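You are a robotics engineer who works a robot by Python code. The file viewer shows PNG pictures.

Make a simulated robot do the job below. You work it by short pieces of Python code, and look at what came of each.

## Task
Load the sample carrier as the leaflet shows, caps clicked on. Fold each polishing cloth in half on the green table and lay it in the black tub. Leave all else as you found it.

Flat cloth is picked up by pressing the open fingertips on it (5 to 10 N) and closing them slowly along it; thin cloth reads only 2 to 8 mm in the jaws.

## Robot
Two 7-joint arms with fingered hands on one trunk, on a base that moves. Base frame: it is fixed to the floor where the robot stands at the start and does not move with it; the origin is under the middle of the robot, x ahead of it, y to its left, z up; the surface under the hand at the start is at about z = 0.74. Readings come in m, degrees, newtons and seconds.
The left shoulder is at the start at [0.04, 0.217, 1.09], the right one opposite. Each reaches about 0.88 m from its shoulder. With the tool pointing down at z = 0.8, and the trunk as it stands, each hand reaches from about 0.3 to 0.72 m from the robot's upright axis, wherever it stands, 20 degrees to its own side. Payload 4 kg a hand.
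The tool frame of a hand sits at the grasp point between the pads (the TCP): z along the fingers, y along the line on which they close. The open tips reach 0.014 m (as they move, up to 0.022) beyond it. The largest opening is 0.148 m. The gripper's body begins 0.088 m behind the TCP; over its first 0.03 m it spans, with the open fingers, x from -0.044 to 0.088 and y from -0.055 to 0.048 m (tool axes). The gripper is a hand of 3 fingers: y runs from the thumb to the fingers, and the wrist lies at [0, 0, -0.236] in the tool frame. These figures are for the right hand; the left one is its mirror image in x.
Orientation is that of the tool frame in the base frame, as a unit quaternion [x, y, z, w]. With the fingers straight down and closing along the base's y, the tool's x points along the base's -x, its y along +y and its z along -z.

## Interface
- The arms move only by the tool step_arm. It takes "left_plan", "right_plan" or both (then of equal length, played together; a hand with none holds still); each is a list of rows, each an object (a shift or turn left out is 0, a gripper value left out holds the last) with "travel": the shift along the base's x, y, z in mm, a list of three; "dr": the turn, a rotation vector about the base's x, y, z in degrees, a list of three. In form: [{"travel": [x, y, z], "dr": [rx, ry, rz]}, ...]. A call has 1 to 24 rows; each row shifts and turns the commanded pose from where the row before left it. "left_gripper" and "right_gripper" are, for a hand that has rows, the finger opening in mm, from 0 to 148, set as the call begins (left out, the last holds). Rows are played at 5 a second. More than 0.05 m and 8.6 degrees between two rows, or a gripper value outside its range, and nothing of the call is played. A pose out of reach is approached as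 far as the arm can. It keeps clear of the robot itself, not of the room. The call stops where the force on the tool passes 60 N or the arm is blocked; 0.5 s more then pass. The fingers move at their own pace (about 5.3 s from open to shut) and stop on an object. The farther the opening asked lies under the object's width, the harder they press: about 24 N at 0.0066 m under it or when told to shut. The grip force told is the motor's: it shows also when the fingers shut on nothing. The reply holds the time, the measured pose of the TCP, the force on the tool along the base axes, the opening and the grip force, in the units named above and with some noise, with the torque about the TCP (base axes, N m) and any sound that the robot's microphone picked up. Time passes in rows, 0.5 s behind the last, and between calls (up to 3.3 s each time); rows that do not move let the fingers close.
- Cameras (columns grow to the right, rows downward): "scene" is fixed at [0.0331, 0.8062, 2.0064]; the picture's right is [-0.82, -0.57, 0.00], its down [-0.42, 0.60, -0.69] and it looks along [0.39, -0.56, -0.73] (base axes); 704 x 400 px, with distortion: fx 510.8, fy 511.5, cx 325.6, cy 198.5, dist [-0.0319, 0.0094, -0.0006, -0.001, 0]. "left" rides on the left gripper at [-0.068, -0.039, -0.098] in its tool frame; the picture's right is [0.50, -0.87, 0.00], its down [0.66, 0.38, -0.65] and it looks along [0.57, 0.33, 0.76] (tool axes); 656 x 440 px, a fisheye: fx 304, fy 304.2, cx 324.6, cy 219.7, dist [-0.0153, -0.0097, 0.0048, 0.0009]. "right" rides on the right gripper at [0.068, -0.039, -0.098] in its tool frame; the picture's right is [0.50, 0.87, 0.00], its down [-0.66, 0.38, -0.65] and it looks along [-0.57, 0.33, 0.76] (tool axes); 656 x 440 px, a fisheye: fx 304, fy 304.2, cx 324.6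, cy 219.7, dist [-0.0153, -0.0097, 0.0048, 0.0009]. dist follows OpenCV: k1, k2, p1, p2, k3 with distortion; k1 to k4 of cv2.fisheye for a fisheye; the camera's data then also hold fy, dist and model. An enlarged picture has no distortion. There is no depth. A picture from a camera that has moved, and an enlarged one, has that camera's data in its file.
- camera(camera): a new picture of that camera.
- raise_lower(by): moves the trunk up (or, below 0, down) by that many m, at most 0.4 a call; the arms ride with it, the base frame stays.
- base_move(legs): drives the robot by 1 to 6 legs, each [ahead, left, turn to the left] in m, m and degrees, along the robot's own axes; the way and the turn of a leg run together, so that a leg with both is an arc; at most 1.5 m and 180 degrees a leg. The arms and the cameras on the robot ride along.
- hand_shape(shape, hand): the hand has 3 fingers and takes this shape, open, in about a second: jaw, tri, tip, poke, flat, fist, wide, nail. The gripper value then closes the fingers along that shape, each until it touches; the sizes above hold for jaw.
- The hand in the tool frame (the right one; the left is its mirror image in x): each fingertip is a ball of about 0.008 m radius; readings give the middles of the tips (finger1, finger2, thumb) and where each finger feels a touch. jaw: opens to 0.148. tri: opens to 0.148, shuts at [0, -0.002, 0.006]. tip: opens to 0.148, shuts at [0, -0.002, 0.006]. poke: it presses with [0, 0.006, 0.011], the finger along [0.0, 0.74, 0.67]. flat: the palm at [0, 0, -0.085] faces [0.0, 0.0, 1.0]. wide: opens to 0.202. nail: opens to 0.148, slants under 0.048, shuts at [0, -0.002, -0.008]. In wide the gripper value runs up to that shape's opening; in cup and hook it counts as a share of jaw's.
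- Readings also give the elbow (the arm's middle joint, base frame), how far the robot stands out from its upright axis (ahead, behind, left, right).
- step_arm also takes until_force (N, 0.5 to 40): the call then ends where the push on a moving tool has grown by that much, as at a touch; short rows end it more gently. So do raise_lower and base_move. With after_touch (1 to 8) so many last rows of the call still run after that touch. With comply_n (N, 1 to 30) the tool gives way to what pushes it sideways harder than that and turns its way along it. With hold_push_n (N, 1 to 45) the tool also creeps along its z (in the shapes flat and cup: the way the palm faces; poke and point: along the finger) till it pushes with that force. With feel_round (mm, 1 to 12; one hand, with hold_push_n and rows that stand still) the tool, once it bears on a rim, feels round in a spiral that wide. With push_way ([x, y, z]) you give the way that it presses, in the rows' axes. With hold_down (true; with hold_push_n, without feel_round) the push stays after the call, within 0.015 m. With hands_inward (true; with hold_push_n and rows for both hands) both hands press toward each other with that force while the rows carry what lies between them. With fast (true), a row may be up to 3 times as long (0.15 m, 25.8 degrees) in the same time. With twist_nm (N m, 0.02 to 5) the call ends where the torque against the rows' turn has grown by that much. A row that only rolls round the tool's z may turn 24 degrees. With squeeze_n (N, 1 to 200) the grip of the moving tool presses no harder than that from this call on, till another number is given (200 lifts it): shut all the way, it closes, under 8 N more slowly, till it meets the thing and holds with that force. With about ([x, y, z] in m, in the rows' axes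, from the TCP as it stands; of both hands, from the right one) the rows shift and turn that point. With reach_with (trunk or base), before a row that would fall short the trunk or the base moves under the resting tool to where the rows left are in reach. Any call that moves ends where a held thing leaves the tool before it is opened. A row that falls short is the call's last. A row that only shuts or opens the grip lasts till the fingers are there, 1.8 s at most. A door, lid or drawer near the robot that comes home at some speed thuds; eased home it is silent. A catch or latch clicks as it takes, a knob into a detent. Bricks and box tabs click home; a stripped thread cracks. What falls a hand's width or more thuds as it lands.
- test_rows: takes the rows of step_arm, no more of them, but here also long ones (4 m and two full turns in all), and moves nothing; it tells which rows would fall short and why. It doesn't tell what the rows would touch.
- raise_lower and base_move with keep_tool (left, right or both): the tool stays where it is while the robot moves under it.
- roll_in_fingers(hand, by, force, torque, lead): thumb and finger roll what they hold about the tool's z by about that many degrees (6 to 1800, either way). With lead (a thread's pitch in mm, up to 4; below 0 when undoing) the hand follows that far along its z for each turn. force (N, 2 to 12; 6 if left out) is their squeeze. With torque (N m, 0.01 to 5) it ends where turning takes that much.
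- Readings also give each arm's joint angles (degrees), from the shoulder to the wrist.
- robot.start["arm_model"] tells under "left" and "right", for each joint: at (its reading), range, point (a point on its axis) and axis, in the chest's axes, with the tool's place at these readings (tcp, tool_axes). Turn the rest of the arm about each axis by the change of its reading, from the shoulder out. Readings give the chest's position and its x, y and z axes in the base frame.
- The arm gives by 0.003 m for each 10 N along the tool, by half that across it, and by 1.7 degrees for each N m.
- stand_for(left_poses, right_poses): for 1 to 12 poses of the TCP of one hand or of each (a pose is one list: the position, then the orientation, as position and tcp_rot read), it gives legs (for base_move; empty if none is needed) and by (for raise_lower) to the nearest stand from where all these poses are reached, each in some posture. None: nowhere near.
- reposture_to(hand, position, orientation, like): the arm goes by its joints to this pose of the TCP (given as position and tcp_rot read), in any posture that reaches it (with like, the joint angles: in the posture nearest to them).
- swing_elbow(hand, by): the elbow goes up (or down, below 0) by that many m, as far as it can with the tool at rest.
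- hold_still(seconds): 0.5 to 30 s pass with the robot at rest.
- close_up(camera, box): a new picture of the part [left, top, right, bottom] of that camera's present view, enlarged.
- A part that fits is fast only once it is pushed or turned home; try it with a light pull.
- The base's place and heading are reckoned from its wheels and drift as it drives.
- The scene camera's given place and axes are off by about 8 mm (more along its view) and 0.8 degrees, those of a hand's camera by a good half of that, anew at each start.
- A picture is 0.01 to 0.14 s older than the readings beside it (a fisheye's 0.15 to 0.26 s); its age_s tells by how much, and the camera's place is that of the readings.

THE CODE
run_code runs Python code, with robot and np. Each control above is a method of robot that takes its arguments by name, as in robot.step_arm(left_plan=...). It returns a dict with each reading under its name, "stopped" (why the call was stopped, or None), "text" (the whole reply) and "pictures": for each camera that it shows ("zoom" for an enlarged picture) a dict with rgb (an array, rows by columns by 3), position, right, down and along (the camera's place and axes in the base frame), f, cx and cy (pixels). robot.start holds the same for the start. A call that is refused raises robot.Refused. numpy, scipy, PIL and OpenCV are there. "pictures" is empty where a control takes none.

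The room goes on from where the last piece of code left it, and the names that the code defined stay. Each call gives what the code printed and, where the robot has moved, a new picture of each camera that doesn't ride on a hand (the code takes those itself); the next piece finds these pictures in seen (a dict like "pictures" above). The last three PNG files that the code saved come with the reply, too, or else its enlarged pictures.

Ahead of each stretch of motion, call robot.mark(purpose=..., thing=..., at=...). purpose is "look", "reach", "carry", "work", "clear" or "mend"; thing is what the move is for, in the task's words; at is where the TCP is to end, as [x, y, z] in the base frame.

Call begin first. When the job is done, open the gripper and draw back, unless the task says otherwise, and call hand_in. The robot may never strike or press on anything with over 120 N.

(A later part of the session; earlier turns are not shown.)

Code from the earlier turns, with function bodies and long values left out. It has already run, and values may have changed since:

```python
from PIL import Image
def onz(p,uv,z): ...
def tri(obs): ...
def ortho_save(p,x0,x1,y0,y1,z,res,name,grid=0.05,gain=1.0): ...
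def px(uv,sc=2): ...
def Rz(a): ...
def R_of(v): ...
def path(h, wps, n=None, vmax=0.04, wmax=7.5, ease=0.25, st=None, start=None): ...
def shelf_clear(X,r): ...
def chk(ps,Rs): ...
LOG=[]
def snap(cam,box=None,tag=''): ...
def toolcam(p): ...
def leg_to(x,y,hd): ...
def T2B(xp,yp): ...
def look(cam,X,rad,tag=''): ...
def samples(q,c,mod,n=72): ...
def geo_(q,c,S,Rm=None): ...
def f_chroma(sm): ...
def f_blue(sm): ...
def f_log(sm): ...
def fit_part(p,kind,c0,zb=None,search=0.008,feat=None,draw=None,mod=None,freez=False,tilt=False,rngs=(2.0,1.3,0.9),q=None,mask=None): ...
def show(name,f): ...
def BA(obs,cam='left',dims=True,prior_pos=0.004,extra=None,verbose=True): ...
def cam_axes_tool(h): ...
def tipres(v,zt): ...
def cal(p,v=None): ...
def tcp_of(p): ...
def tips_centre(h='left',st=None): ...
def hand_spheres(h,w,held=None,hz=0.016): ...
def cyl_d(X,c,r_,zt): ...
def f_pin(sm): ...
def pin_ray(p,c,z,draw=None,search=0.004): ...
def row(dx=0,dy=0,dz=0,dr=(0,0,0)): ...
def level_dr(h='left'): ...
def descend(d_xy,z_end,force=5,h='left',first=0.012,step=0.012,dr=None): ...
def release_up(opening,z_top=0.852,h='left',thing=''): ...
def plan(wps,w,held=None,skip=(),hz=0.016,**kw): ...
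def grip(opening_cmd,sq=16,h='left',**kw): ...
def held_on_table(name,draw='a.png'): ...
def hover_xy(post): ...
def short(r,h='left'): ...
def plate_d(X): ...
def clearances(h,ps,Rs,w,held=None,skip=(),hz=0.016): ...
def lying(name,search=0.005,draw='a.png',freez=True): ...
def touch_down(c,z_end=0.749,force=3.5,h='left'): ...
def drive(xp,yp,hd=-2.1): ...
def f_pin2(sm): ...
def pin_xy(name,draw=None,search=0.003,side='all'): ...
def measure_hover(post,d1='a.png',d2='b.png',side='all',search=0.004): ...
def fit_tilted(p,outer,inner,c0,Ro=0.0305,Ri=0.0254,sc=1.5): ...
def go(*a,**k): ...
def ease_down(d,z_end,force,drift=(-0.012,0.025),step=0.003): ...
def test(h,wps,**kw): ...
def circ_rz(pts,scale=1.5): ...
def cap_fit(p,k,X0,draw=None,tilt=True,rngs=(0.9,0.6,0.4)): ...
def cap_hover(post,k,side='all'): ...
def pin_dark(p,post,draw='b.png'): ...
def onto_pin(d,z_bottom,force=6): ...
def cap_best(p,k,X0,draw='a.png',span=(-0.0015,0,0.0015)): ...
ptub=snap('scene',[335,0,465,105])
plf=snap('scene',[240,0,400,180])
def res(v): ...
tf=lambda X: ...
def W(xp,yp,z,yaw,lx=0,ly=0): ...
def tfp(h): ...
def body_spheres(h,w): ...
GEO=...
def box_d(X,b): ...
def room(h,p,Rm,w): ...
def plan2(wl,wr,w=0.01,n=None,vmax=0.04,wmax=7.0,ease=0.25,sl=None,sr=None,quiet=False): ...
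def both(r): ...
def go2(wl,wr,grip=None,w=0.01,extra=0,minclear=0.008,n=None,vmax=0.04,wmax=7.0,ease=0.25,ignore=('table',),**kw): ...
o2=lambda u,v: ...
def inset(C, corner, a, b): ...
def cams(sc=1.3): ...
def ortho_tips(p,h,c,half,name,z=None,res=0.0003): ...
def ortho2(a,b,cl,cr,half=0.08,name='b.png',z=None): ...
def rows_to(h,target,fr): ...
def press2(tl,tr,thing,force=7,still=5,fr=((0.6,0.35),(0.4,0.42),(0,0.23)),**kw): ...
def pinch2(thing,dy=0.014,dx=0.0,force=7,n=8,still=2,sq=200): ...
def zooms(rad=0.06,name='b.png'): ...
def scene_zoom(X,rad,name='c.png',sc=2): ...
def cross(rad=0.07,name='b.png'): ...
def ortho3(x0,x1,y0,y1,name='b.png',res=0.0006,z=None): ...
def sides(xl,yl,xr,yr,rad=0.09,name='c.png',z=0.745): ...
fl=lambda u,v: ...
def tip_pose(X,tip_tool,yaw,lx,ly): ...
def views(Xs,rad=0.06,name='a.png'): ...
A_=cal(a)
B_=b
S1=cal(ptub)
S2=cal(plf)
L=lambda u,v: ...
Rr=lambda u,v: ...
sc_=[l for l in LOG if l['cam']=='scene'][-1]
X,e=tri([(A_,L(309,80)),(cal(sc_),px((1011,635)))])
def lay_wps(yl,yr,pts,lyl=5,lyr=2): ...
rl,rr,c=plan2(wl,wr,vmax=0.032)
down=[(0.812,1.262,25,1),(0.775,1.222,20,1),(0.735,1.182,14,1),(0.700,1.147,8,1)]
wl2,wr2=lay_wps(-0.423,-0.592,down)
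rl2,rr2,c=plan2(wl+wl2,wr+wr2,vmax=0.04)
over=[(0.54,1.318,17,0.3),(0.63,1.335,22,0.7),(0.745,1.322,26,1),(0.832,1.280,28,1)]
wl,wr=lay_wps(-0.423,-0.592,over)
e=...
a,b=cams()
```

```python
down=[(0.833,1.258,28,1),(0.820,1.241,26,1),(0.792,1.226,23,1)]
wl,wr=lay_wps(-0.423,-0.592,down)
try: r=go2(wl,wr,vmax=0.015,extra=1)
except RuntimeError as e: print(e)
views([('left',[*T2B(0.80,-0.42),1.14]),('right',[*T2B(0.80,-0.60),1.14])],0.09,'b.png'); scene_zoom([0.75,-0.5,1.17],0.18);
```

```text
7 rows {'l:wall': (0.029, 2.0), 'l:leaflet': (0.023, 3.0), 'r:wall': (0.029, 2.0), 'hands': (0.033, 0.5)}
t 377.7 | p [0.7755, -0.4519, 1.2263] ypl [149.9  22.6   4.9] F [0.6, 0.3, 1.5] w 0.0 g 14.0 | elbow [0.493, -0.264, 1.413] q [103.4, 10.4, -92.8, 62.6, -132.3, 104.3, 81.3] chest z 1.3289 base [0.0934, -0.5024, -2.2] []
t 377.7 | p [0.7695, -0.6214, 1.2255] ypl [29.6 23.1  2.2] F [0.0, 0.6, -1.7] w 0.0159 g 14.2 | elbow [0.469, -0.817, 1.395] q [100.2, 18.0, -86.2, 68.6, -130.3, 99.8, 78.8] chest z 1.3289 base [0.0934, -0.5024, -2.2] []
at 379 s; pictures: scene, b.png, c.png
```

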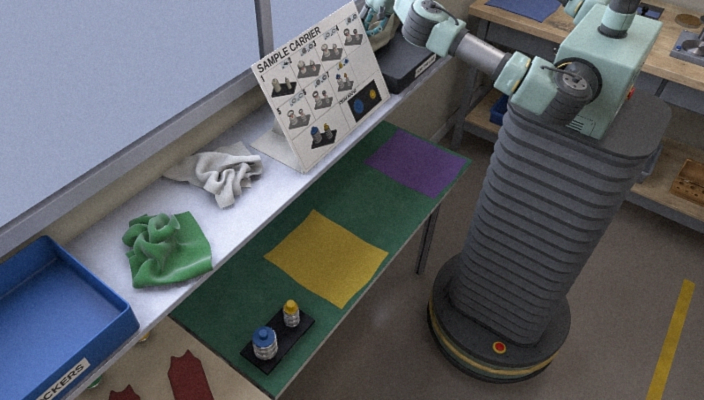

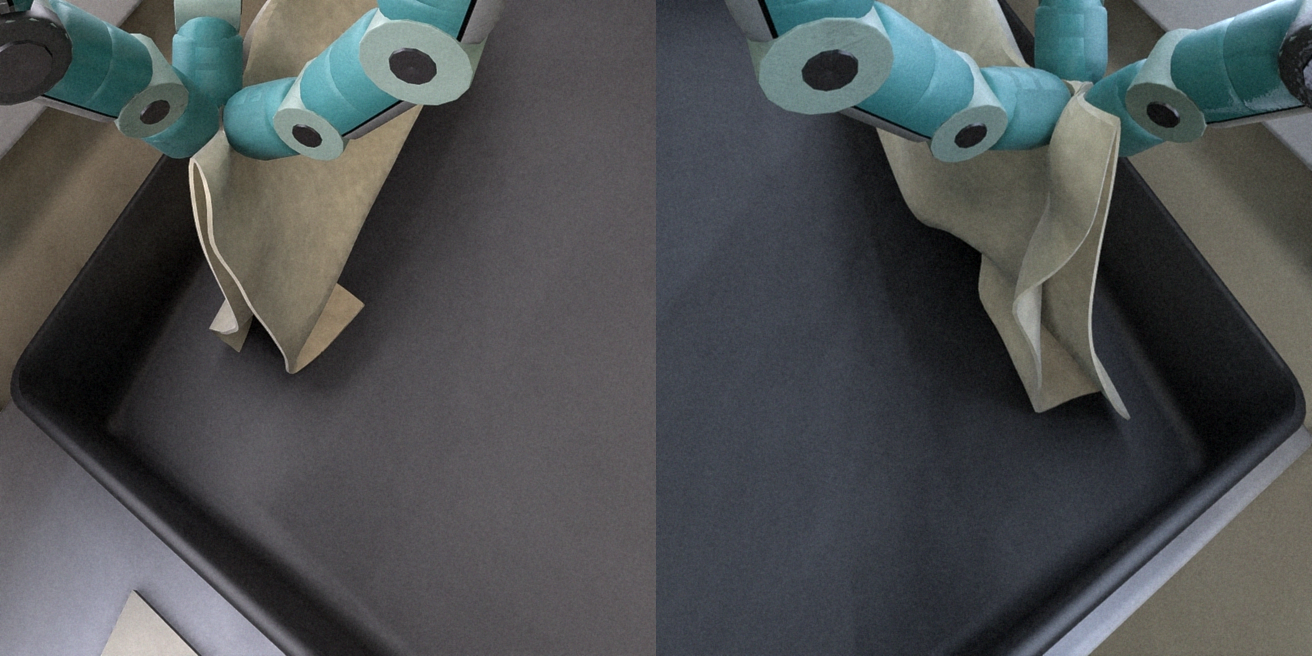

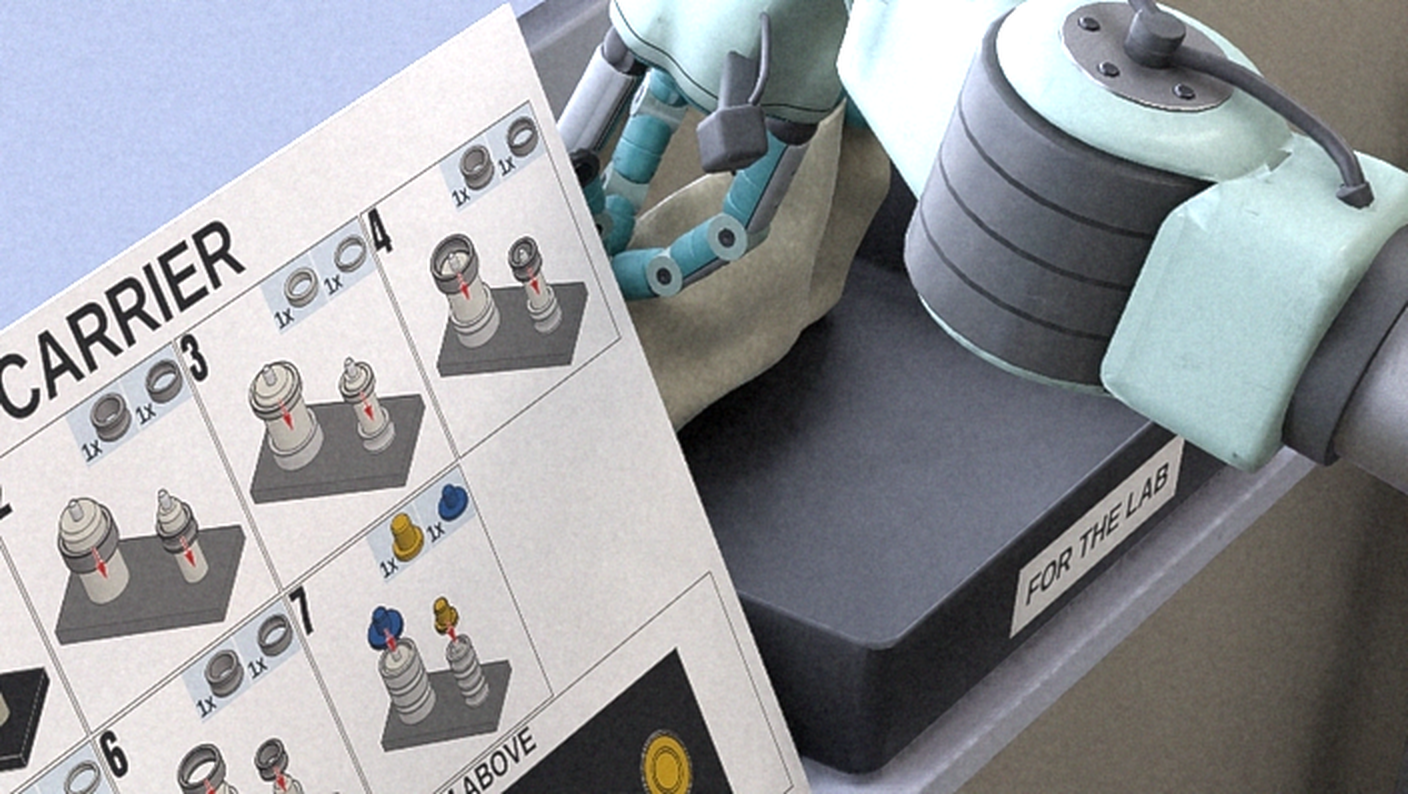

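```python
zl,zr=LOG[-3],LOG[-2]
for n_,u in [('K',(365,305)),('A',(290,372)),('far corner',(240,350)),('far kink',(212,328))]: print(n_,tf(onz(cal(zl),fl(*u),1.109)))
for n_,u in [('R near bend',(1037-656,410)),('R tip',(1098-656,395)),('R far tip',(1128-656,418))]: print(n_,tf(onz(zr,fl(*u),1.109)))
print(tf(cal(zl)['position']),tfp('left'))
views([('left',[*T2B(0.81,-0.40),1.12]),('right',[*T2B(0.81,-0.42),1.13])],0.05,'b.png')
```

```text
K [[ 0.7804 -0.4278  1.109 ]]
A [[ 0.7955 -0.3958  1.109 ]]
far corner [[ 0.8163 -0.394   1.109 ]]
far kink [[ 0.8312 -0.396   1.109 ]]
R near bend [[ 0.8055 -0.6283  1.109 ]]
R tip [[ 0.8289 -0.6333  1.109 ]]
R far tip [[ 0.8353 -0.6441  1.109 ]]
[[ 0.7121 -0.3656  1.3066]] [ 0.7915 -0.4232  1.2263]
at 379 s; pictures: b.png
```

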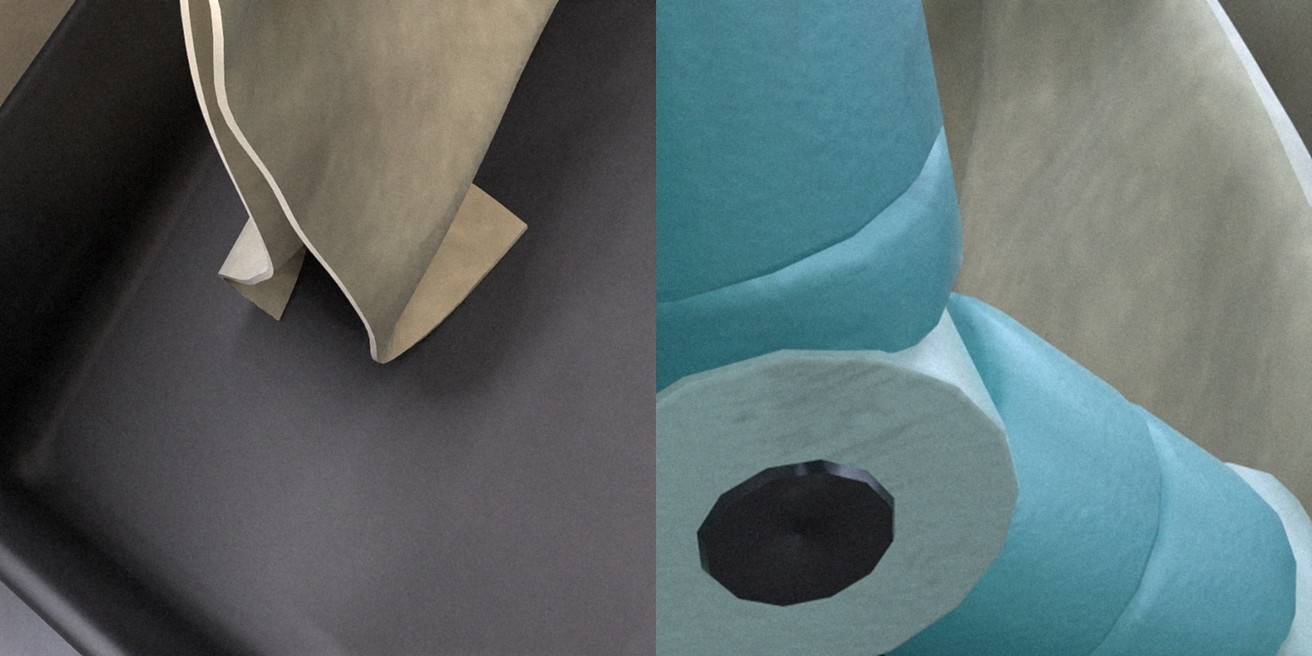

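```python
wl=[W(0.778,-0.421,1.238,150,21,5),W(0.752,-0.420,1.236,150,18,5)]; wr=[W(0.778,-0.592,1.222,30,21,2),W(0.756,-0.591,1.212,30,18,2)]
try: r=go2(wl,wr,vmax=0.012,extra=1)
except RuntimeError as e: print(e)
views([('left',[*T2B(0.79,-0.41),1.13]),('right',[*T2B(0.79,-0.61),1.13])],0.07,'b.png'); scene_zoom([0.75,-0.5,1.17],0.18);
```

```text
5 rows {'l:leaflet': (0.032, 0.0), 'hands': (0.035, 0.5)}
t 380.2 | p [0.7361, -0.4467, 1.236] ypl [150.   18.    5.3] F [0.7, -0.1, 1.5] w 0.0 g 14.1 | elbow [0.488, -0.247, 1.428] q [106.0, 13.0, -93.3, 69.5, -129.6, 110.3, 82.1] chest z 1.3289 base [0.0934, -0.5024, -2.2] []
t 380.2 | p [0.7341, -0.6178, 1.2126] ypl [30. 18.  2.] F [-0.1, 0.6, -1.4] w 0.0159 g 13.6 | elbow [0.466, -0.828, 1.395] q [100.3, 19.7, -87.1, 74.3, -128.4, 103.9, 80.1] chest z 1.3289 base [0.0934, -0.5024, -2.2] []
at 380 s; pictures: scene, b.png, c.png
```

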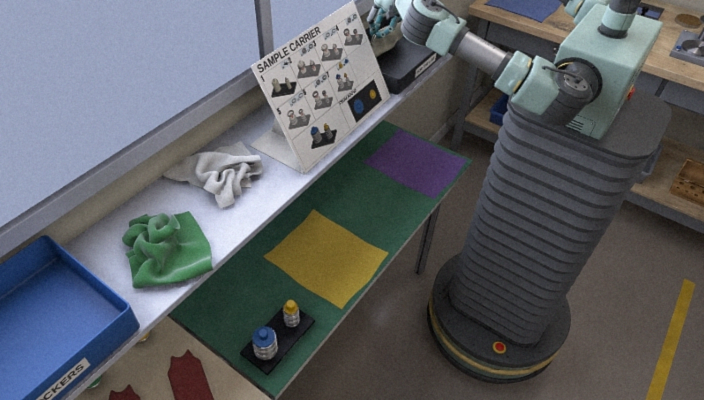

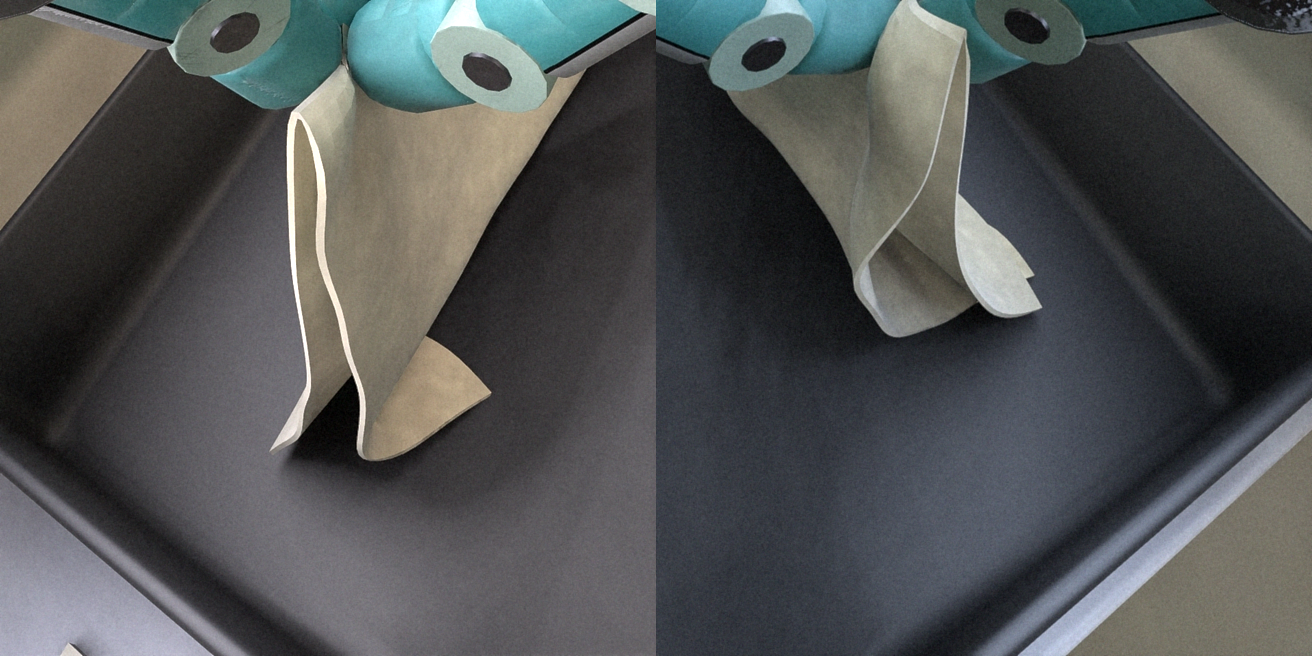

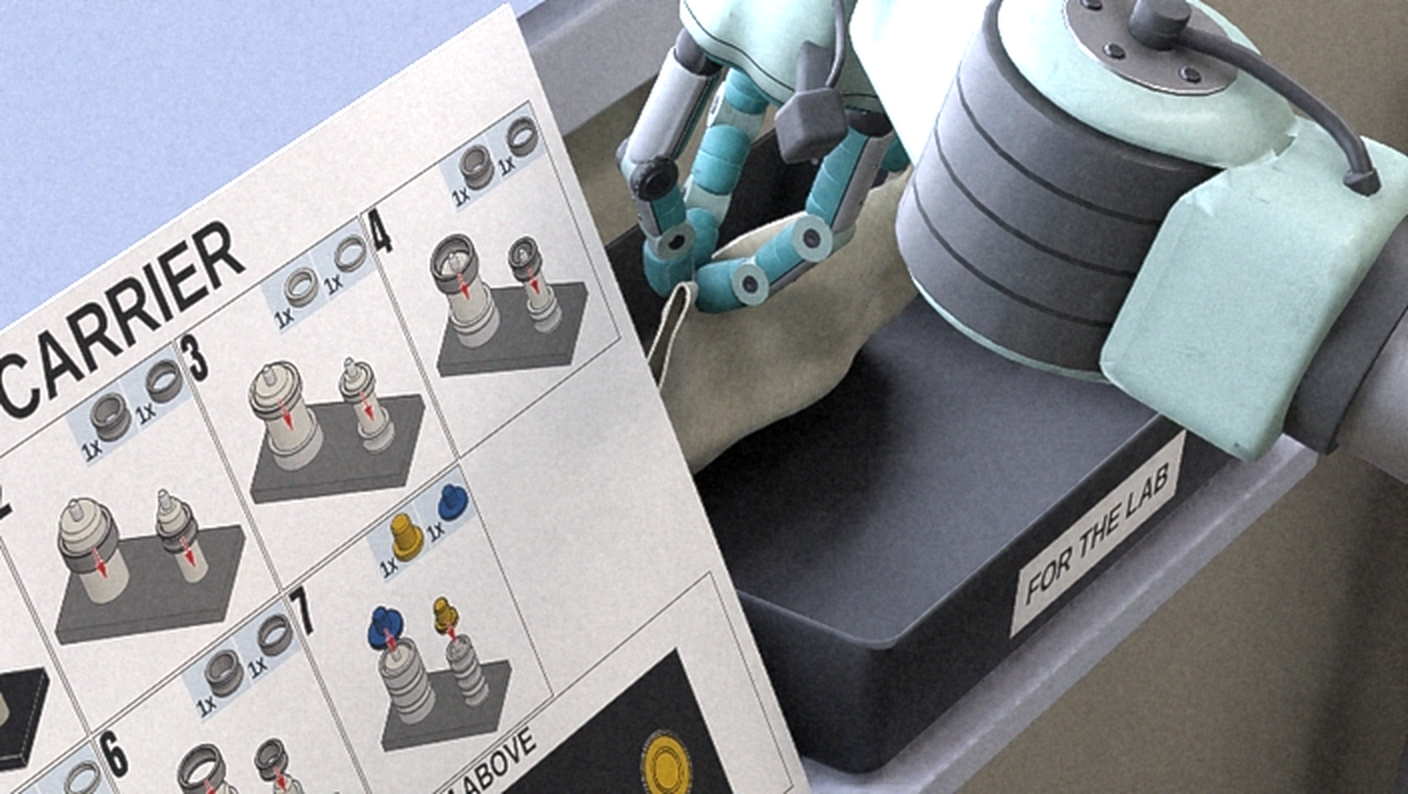

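```python
wl=[W(0.715,-0.421,1.258,150,12,4),W(0.675,-0.423,1.275,150,6,3)]; wr=[W(0.717,-0.592,1.250,30,12,2),W(0.675,-0.592,1.277,30,6,1)]
try: r=go2(wl,wr,vmax=0.018,extra=3)
except RuntimeError as e: print(e)
views([('left',[*T2B(0.66,-0.41),1.15]),('right',[*T2B(0.66,-0.61),1.15])],0.07,'b.png'); scene_zoom([0.70,-0.5,1.17],0.18);
```

```text
8 rows {'l:leaflet': (0.038, 3.0), 'hands': (0.035, 7.0)}
t 382.4 | p [0.6594, -0.4476, 1.2747] ypl [149.9   6.2   2.6] F [0.5, 0.7, 0.5] w 0.0 g 14.1 | elbow [0.476, -0.229, 1.456] q [110.6, 15.8, -90.6, 75.0, -121.7, 123.0, 78.8] chest z 1.3286 base [0.0934, -0.5024, -2.2] []
t 382.4 | p [0.6529, -0.6162, 1.2767] ypl [29.9  6.   0.9] F [0.4, -0.1, -1.0] w 0.0159 g 13.9 | elbow [0.449, -0.831, 1.451] q [110.0, 20.4, -89.0, 77.7, -119.1, 120.2, 75.3] chest z 1.3286 base [0.0934, -0.5024, -2.2] []
at 385 s; pictures: scene, b.png, c.png
```

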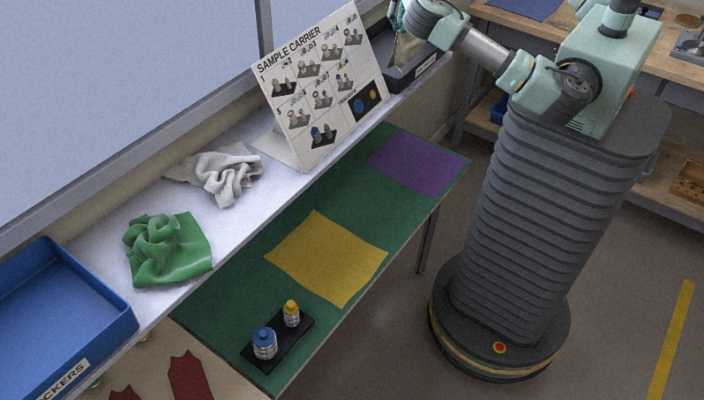

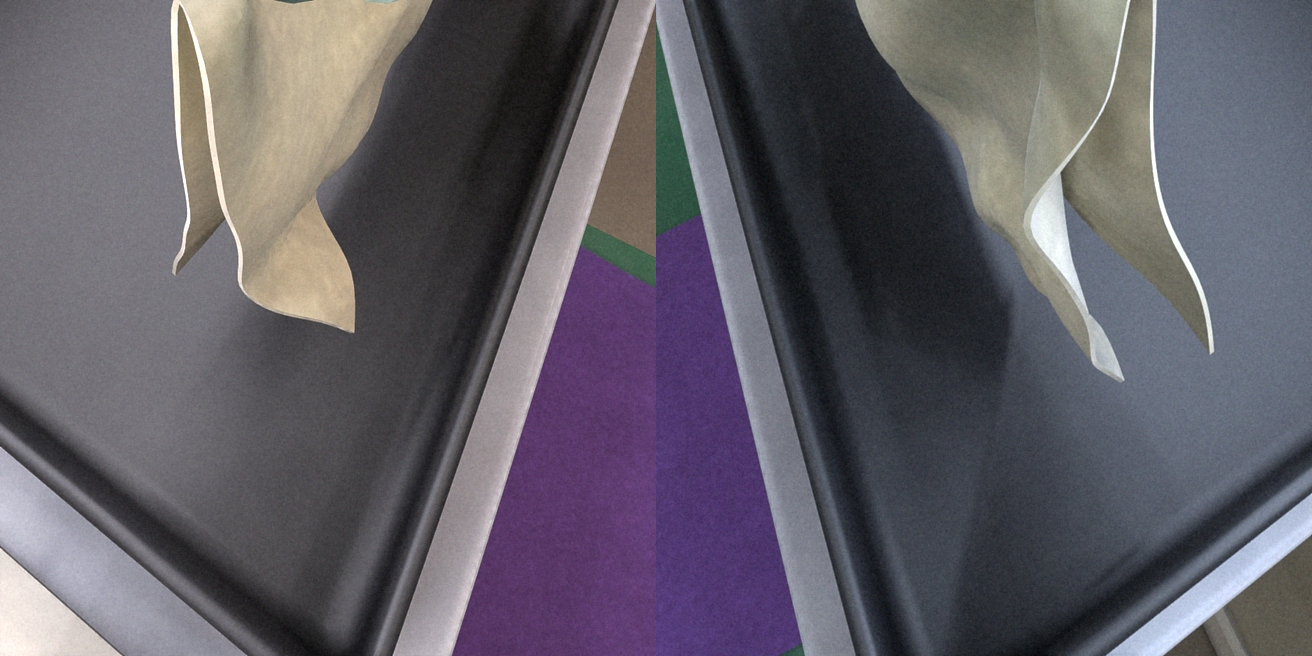

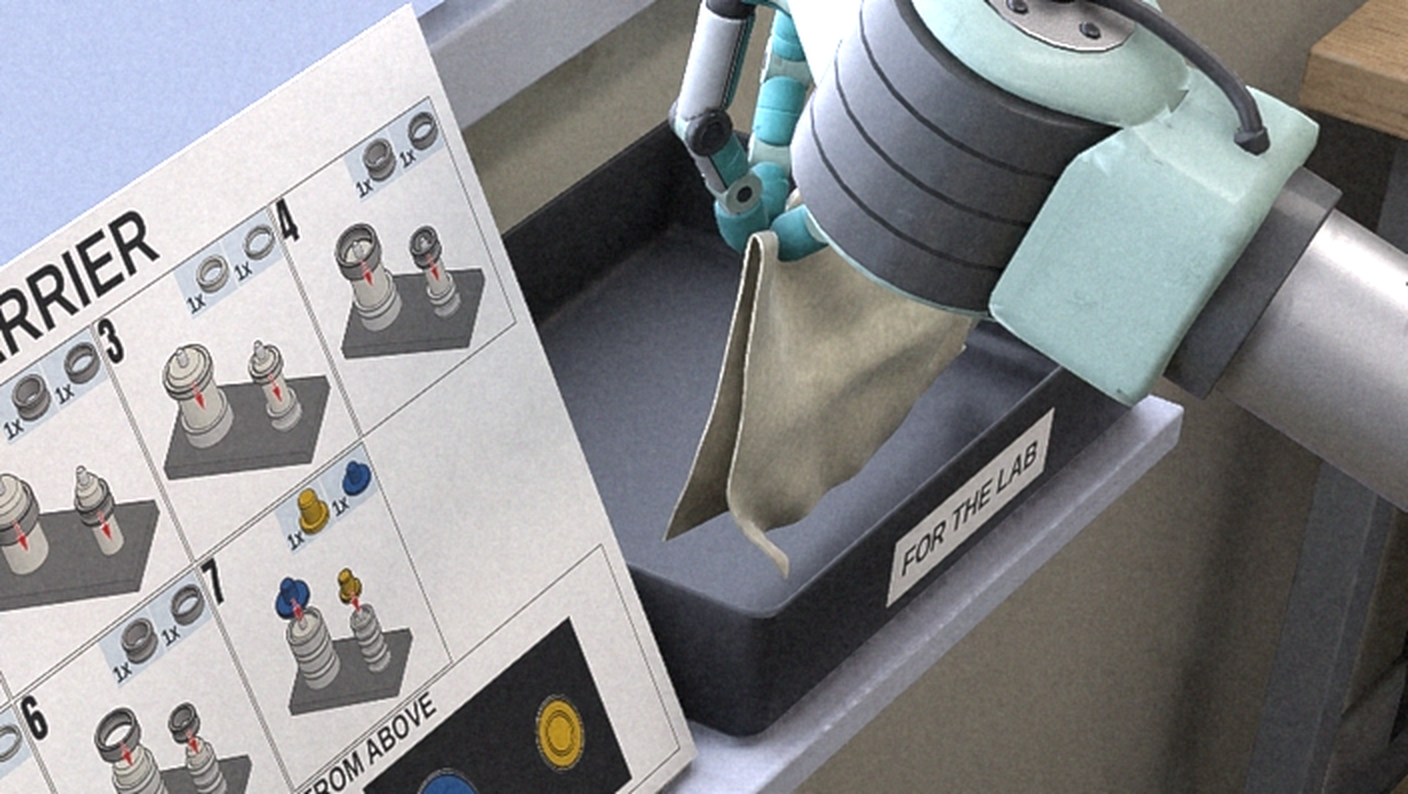

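```python
zl,zr,zs=LOG[-3],LOG[-2],LOG[-1]
for n_,u,v in [('far corner',(175,273),(665,540)),('K',(353,332),(786,577)),('A',(240,290),(730,505))]:
    X,e=tri([(cal(zl),fl(*u)),(cal(zs),px(v))]); print(n_,tf(X),np.round(e,4))
X,e=tri([(zr,fl(1122-656,380)),(cal(zs),px((964,348)))]); print('right near corner',tf(X),np.round(e,4))
z1=look('left',[*T2B(0.67,-0.60),1.14],0.06); z2=look('right',[*T2B(0.67,-0.42),1.14],0.06)
Image.fromarray(np.clip(np.concatenate([z2['rgb'],z1['rgb']],1)[::-1,::-1]*1.35,0,255).astype(np.uint8)).save('a.png')
```

```text
far corner [[ 0.6891 -0.3947  1.1405]] [0.0003 0.0003]
K [[ 0.6414 -0.4077  1.1359]] [0.0018 0.0018]
A [[ 0.6646 -0.3964  1.1656]] [0.0021 0.0021]
right near corner [[ 0.6856 -0.6348  1.1187]] [0.0005 0.0005]
at 390 s; pictures: a.png
```

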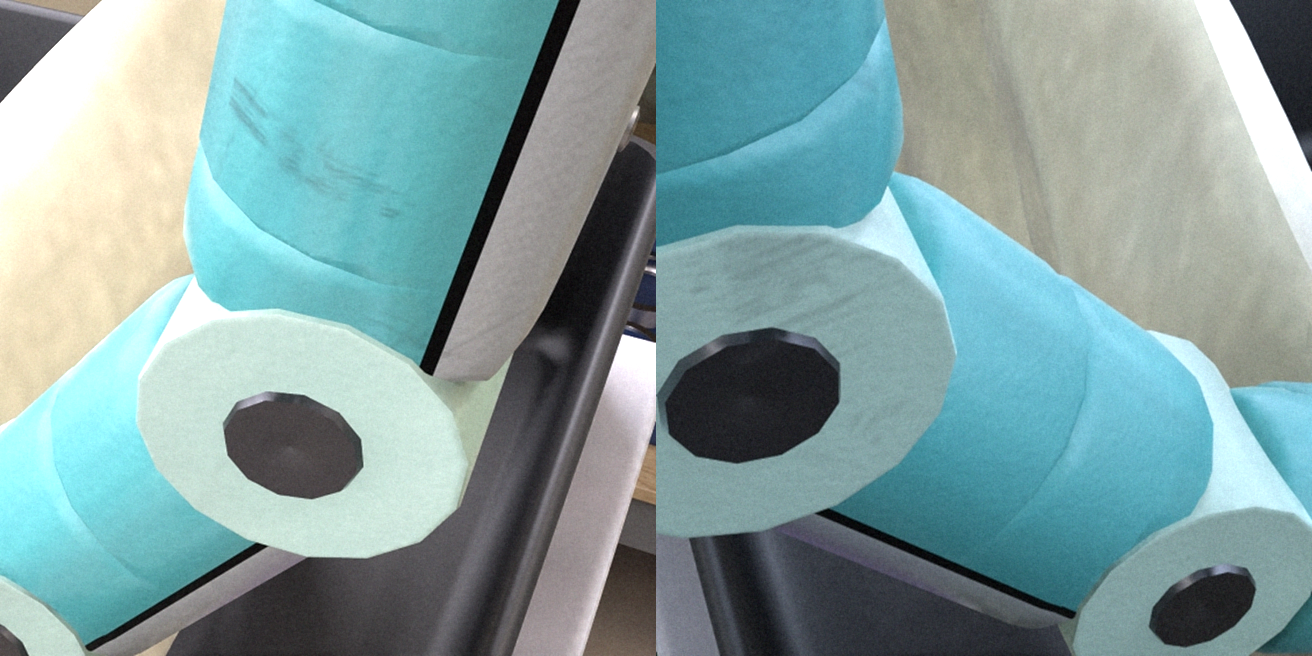

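```python
pts=[(0.657,1.266,-2,0.6),(0.657,1.244,-7,0.7),(0.685,1.236,-7,0.9),(0.715,1.230,-4,1)]
wl,wr=lay_wps(-0.423,-0.592,pts,lyl=5,lyr=2)
try: r=go2(wl,wr,vmax=0.013,wmax=4,extra=2)
except RuntimeError as e: print(e)
views([('left',[*T2B(0.69,-0.41),1.14]),('right',[*T2B(0.69,-0.61),1.14])],0.07,'b.png'); scene_zoom([0.70,-0.5,1.17],0.18);
```

```text
12 rows {'hands': (0.035, 12.0)}
t 397.1 | p [0.6993, -0.449, 1.2306] ypl [150.1  -3.9   5.2] F [-0.2, 0.8, 1.0] w 0.0 g 13.7 | elbow [0.488, -0.3, 1.434] q [107.4, 4.6, -100.7, 46.9, -117.4, 126.8, 58.6] chest z 1.3286 base [0.0934, -0.5024, -2.2] []
t 397.1 | p [0.6934, -0.6176, 1.2303] ypl [30.4 -3.9  2. ] F [-0.3, -0.2, 0.3] w 0.0155 g 13.9 | elbow [0.47, -0.777, 1.427] q [106.0, 11.6, -96.0, 52.9, -114.3, 122.5, 57.2] chest z 1.3286 base [0.0934, -0.5024, -2.2] []
at 400 s; pictures: scene, b.png, c.png
```

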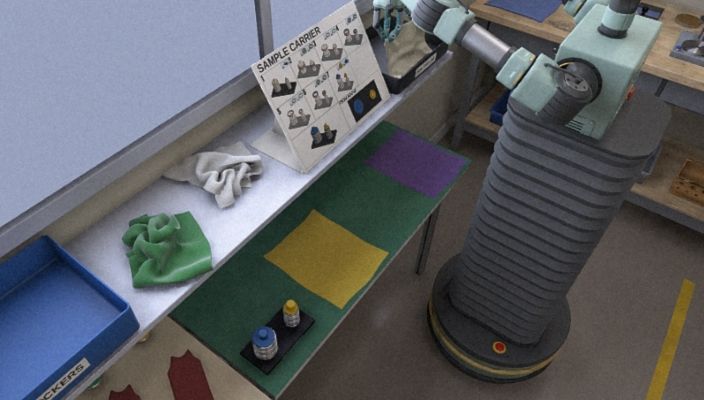

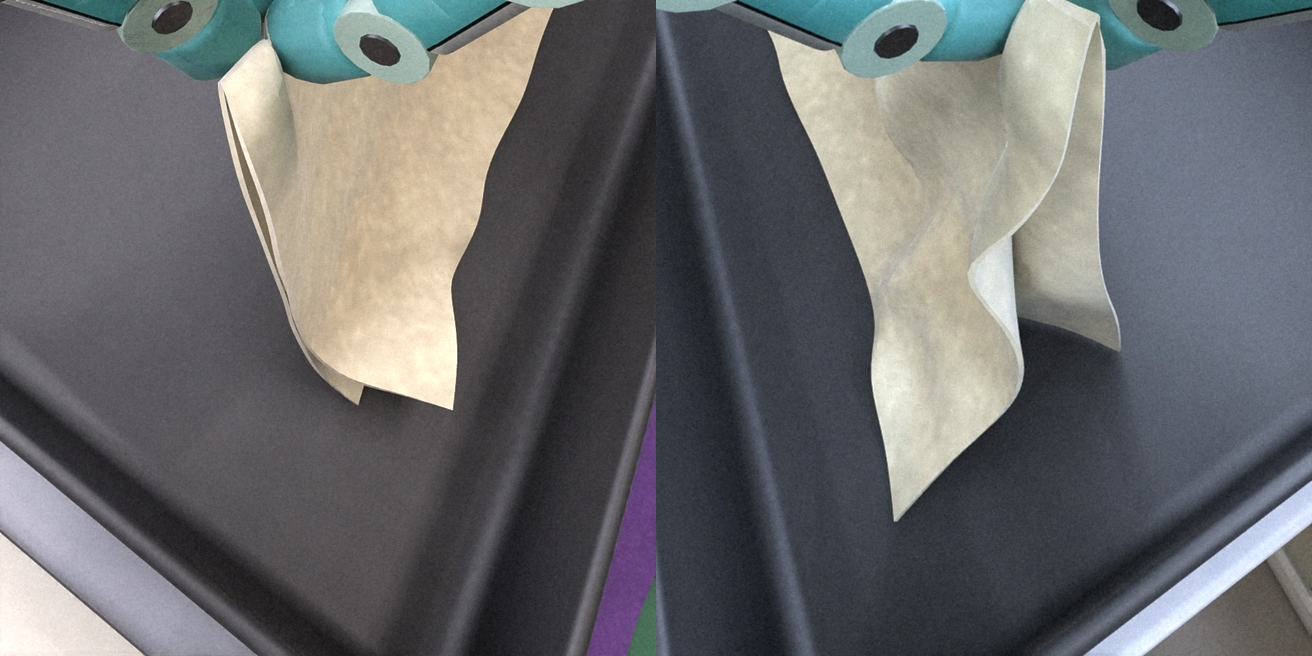

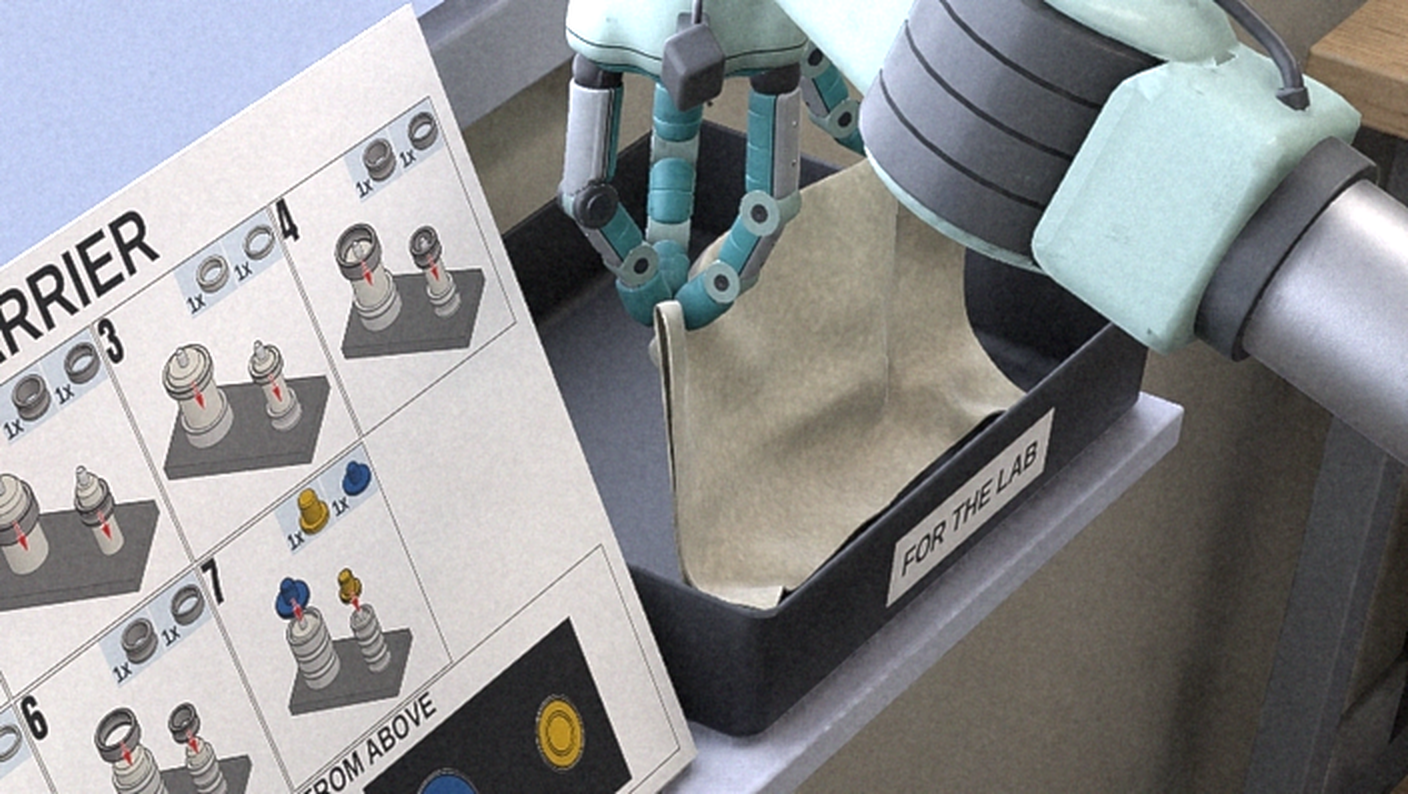

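```python
zr=LOG[-2]; print(tf(onz(zr,fl(1120-656,350),1.11)),tf(onz(zr,fl(1020-656,320),1.11)),tf(onz(zr,fl(895-656,520),1.11)))
wl=[W(0.732,-0.423,1.220,150,-1,5),W(0.750,-0.423,1.206,150,2,5)]; wr=[W(0.730,-0.592,1.222,30,-2,2),W(0.755,-0.592,1.214,30,2,2)]
try: r=go2(wl,wr,vmax=0.012,wmax=4,extra=2)
except RuntimeError as e: print(e)
views([('left',[*T2B(0.72,-0.41),1.14]),('right',[*T2B(0.72,-0.61),1.14])],0.08,'b.png'); scene_zoom([0.70,-0.5,1.17],0.18);
```

```text
[[ 0.7145 -0.6319  1.11  ]] [[ 0.6939 -0.6122  1.11  ]] [[ 0.6466 -0.637   1.11  ]]
5 rows {'l:leaflet': (0.036, 5.0), 'hands': (0.034, 0.0)}
t 405.7 | p [0.7343, -0.4498, 1.2055] ypl [150.1   2.2   5.2] F [-0.3, 0.6, 0.5] w 0.0 g 14.5 | elbow [0.493, -0.306, 1.415] q [104.2, 3.7, -99.1, 44.4, -119.8, 118.3, 61.9] chest z 1.3286 base [0.0934, -0.5024, -2.2] []
t 405.7 | p [0.7321, -0.6196, 1.2139] ypl [29.8  2.   2.2] F [0.2, -0.3, -0.6] w 0.0155 g 13.6 | elbow [0.475, -0.765, 1.413] q [103.6, 9.7, -94.9, 47.5, -116.2, 115.3, 57.8] chest z 1.3286 base [0.0934, -0.5024, -2.2] []
at 406 s; pictures: scene, b.png, c.png
```

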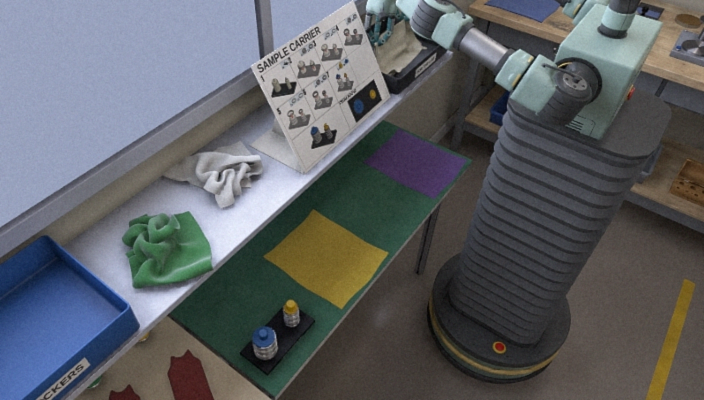

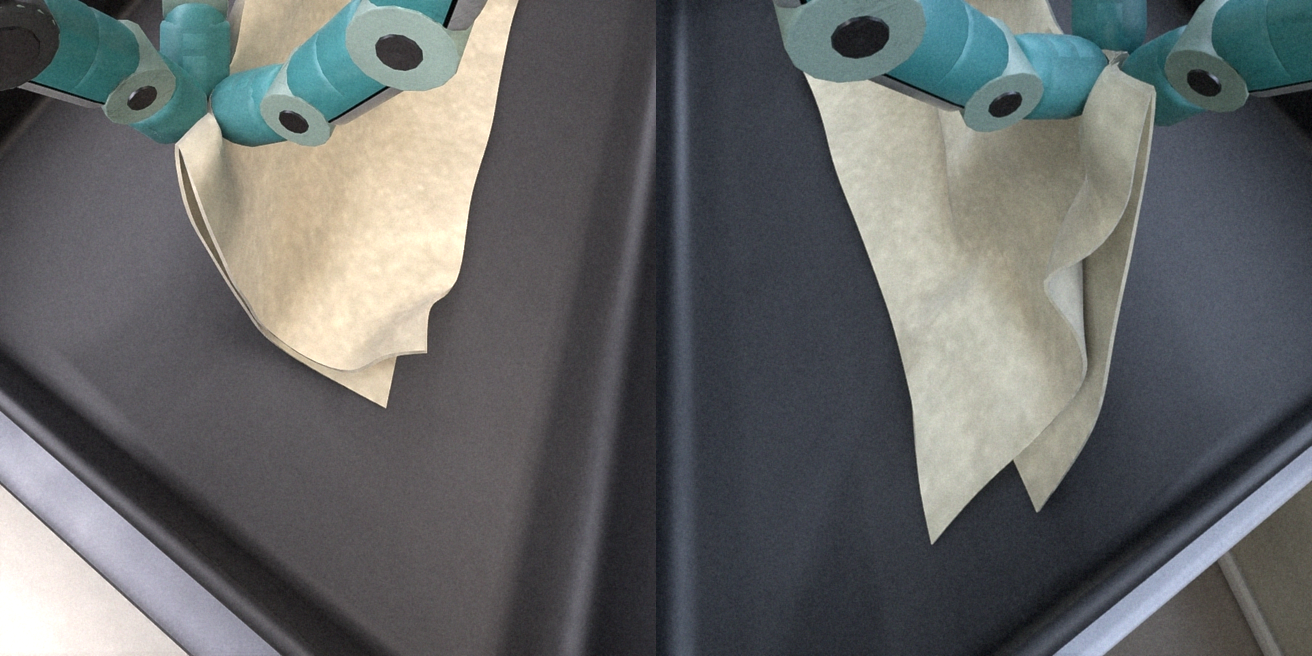

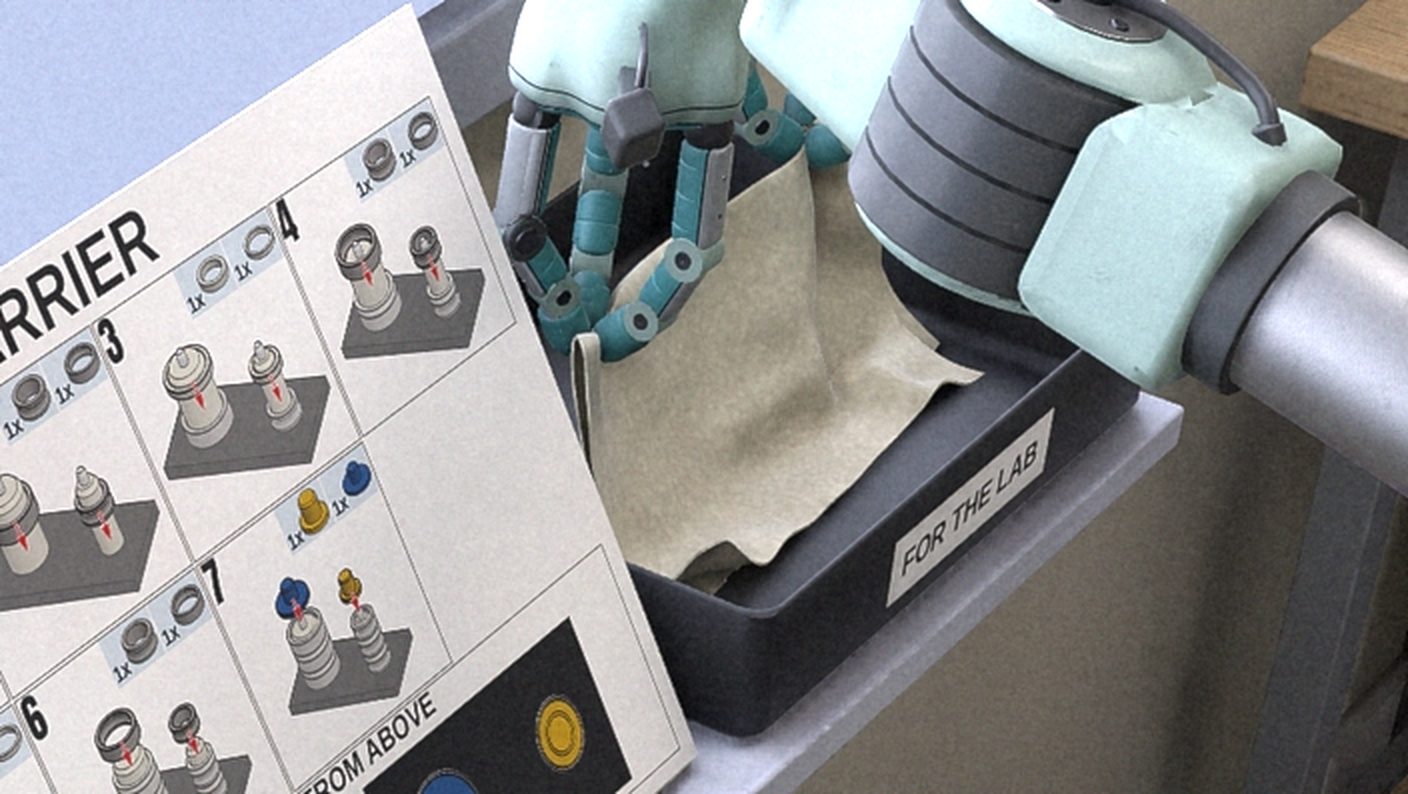

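```python
zl,zr=LOG[-3],LOG[-2]; eL=tf(onz(cal(zl),fl(386,407),1.109))[0]; eR=tf(onz(zr,fl(1037-656,512),1.109))[0]; print(eL,eR,tf(onz(zr,fl(932-656,544),1.112)))
xl=min(eL[0]+0.128,0.812); xr=min(eR[0]+0.125,0.812); print(xl,xr)
wl=[W((0.75+xl)/2+0.003,-0.423,1.168,150,6,4),W(xl,-0.423,1.128,150,10,3)]; wr=[W((0.755+xr)/2+0.003,-0.592,1.172,30,6,2),W(xr,-0.592,1.128,30,10,1)]
try: r=go2(wl,wr,vmax=0.016,wmax=4,extra=1,ignore=('table','shelf'))
except RuntimeError as e: print(e)
views([('left',[*T2B(0.76,-0.41),1.12]),('right',[*T2B(0.76,-0.61),1.12])],0.08,'b.png'); scene_zoom([0.72,-0.5,1.15],0.18);
```

```text
[ 0.6772 -0.3996  1.109 ] [ 0.7034 -0.6527  1.109 ] [[ 0.6765 -0.6456  1.112 ]]
0.8052 0.812
9 rows {'l:shelf': (0.006, 9.0), 'l:tub': (0.021, 9.0), 'l:leaflet': (0.019, 4.5), 'r:shelf': (0.006, 9.0), 'r:wall': (0.034, 9.0), 'r:tub': (0.017, 9.0), 'hands': (0.035, 9.0)}
t 408.6 | p [0.789, -0.4521, 1.1284] ypl [150.1   9.5   2.8] F [-0.3, 0.6, 0.9] w 0.0 g 14.0 | elbow [0.5, -0.323, 1.358] q [95.0, 1.2, -96.0, 35.7, -122.0, 101.6, 65.2] chest z 1.3286 base [0.0934, -0.5024, -2.2] []
t 408.6 | p [0.7905, -0.6212, 1.1275] ypl [30.   9.9  0.6] F [-0.4, 0.6, 0.4] w 0.0155 g 14.1 | elbow [0.487, -0.737, 1.355] q [94.3, 5.2, -93.7, 37.3, -119.6, 98.8, 59.9] chest z 1.3286 base [0.0934, -0.5024, -2.2] []
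at 409 s; pictures: scene, b.png, c.png
```

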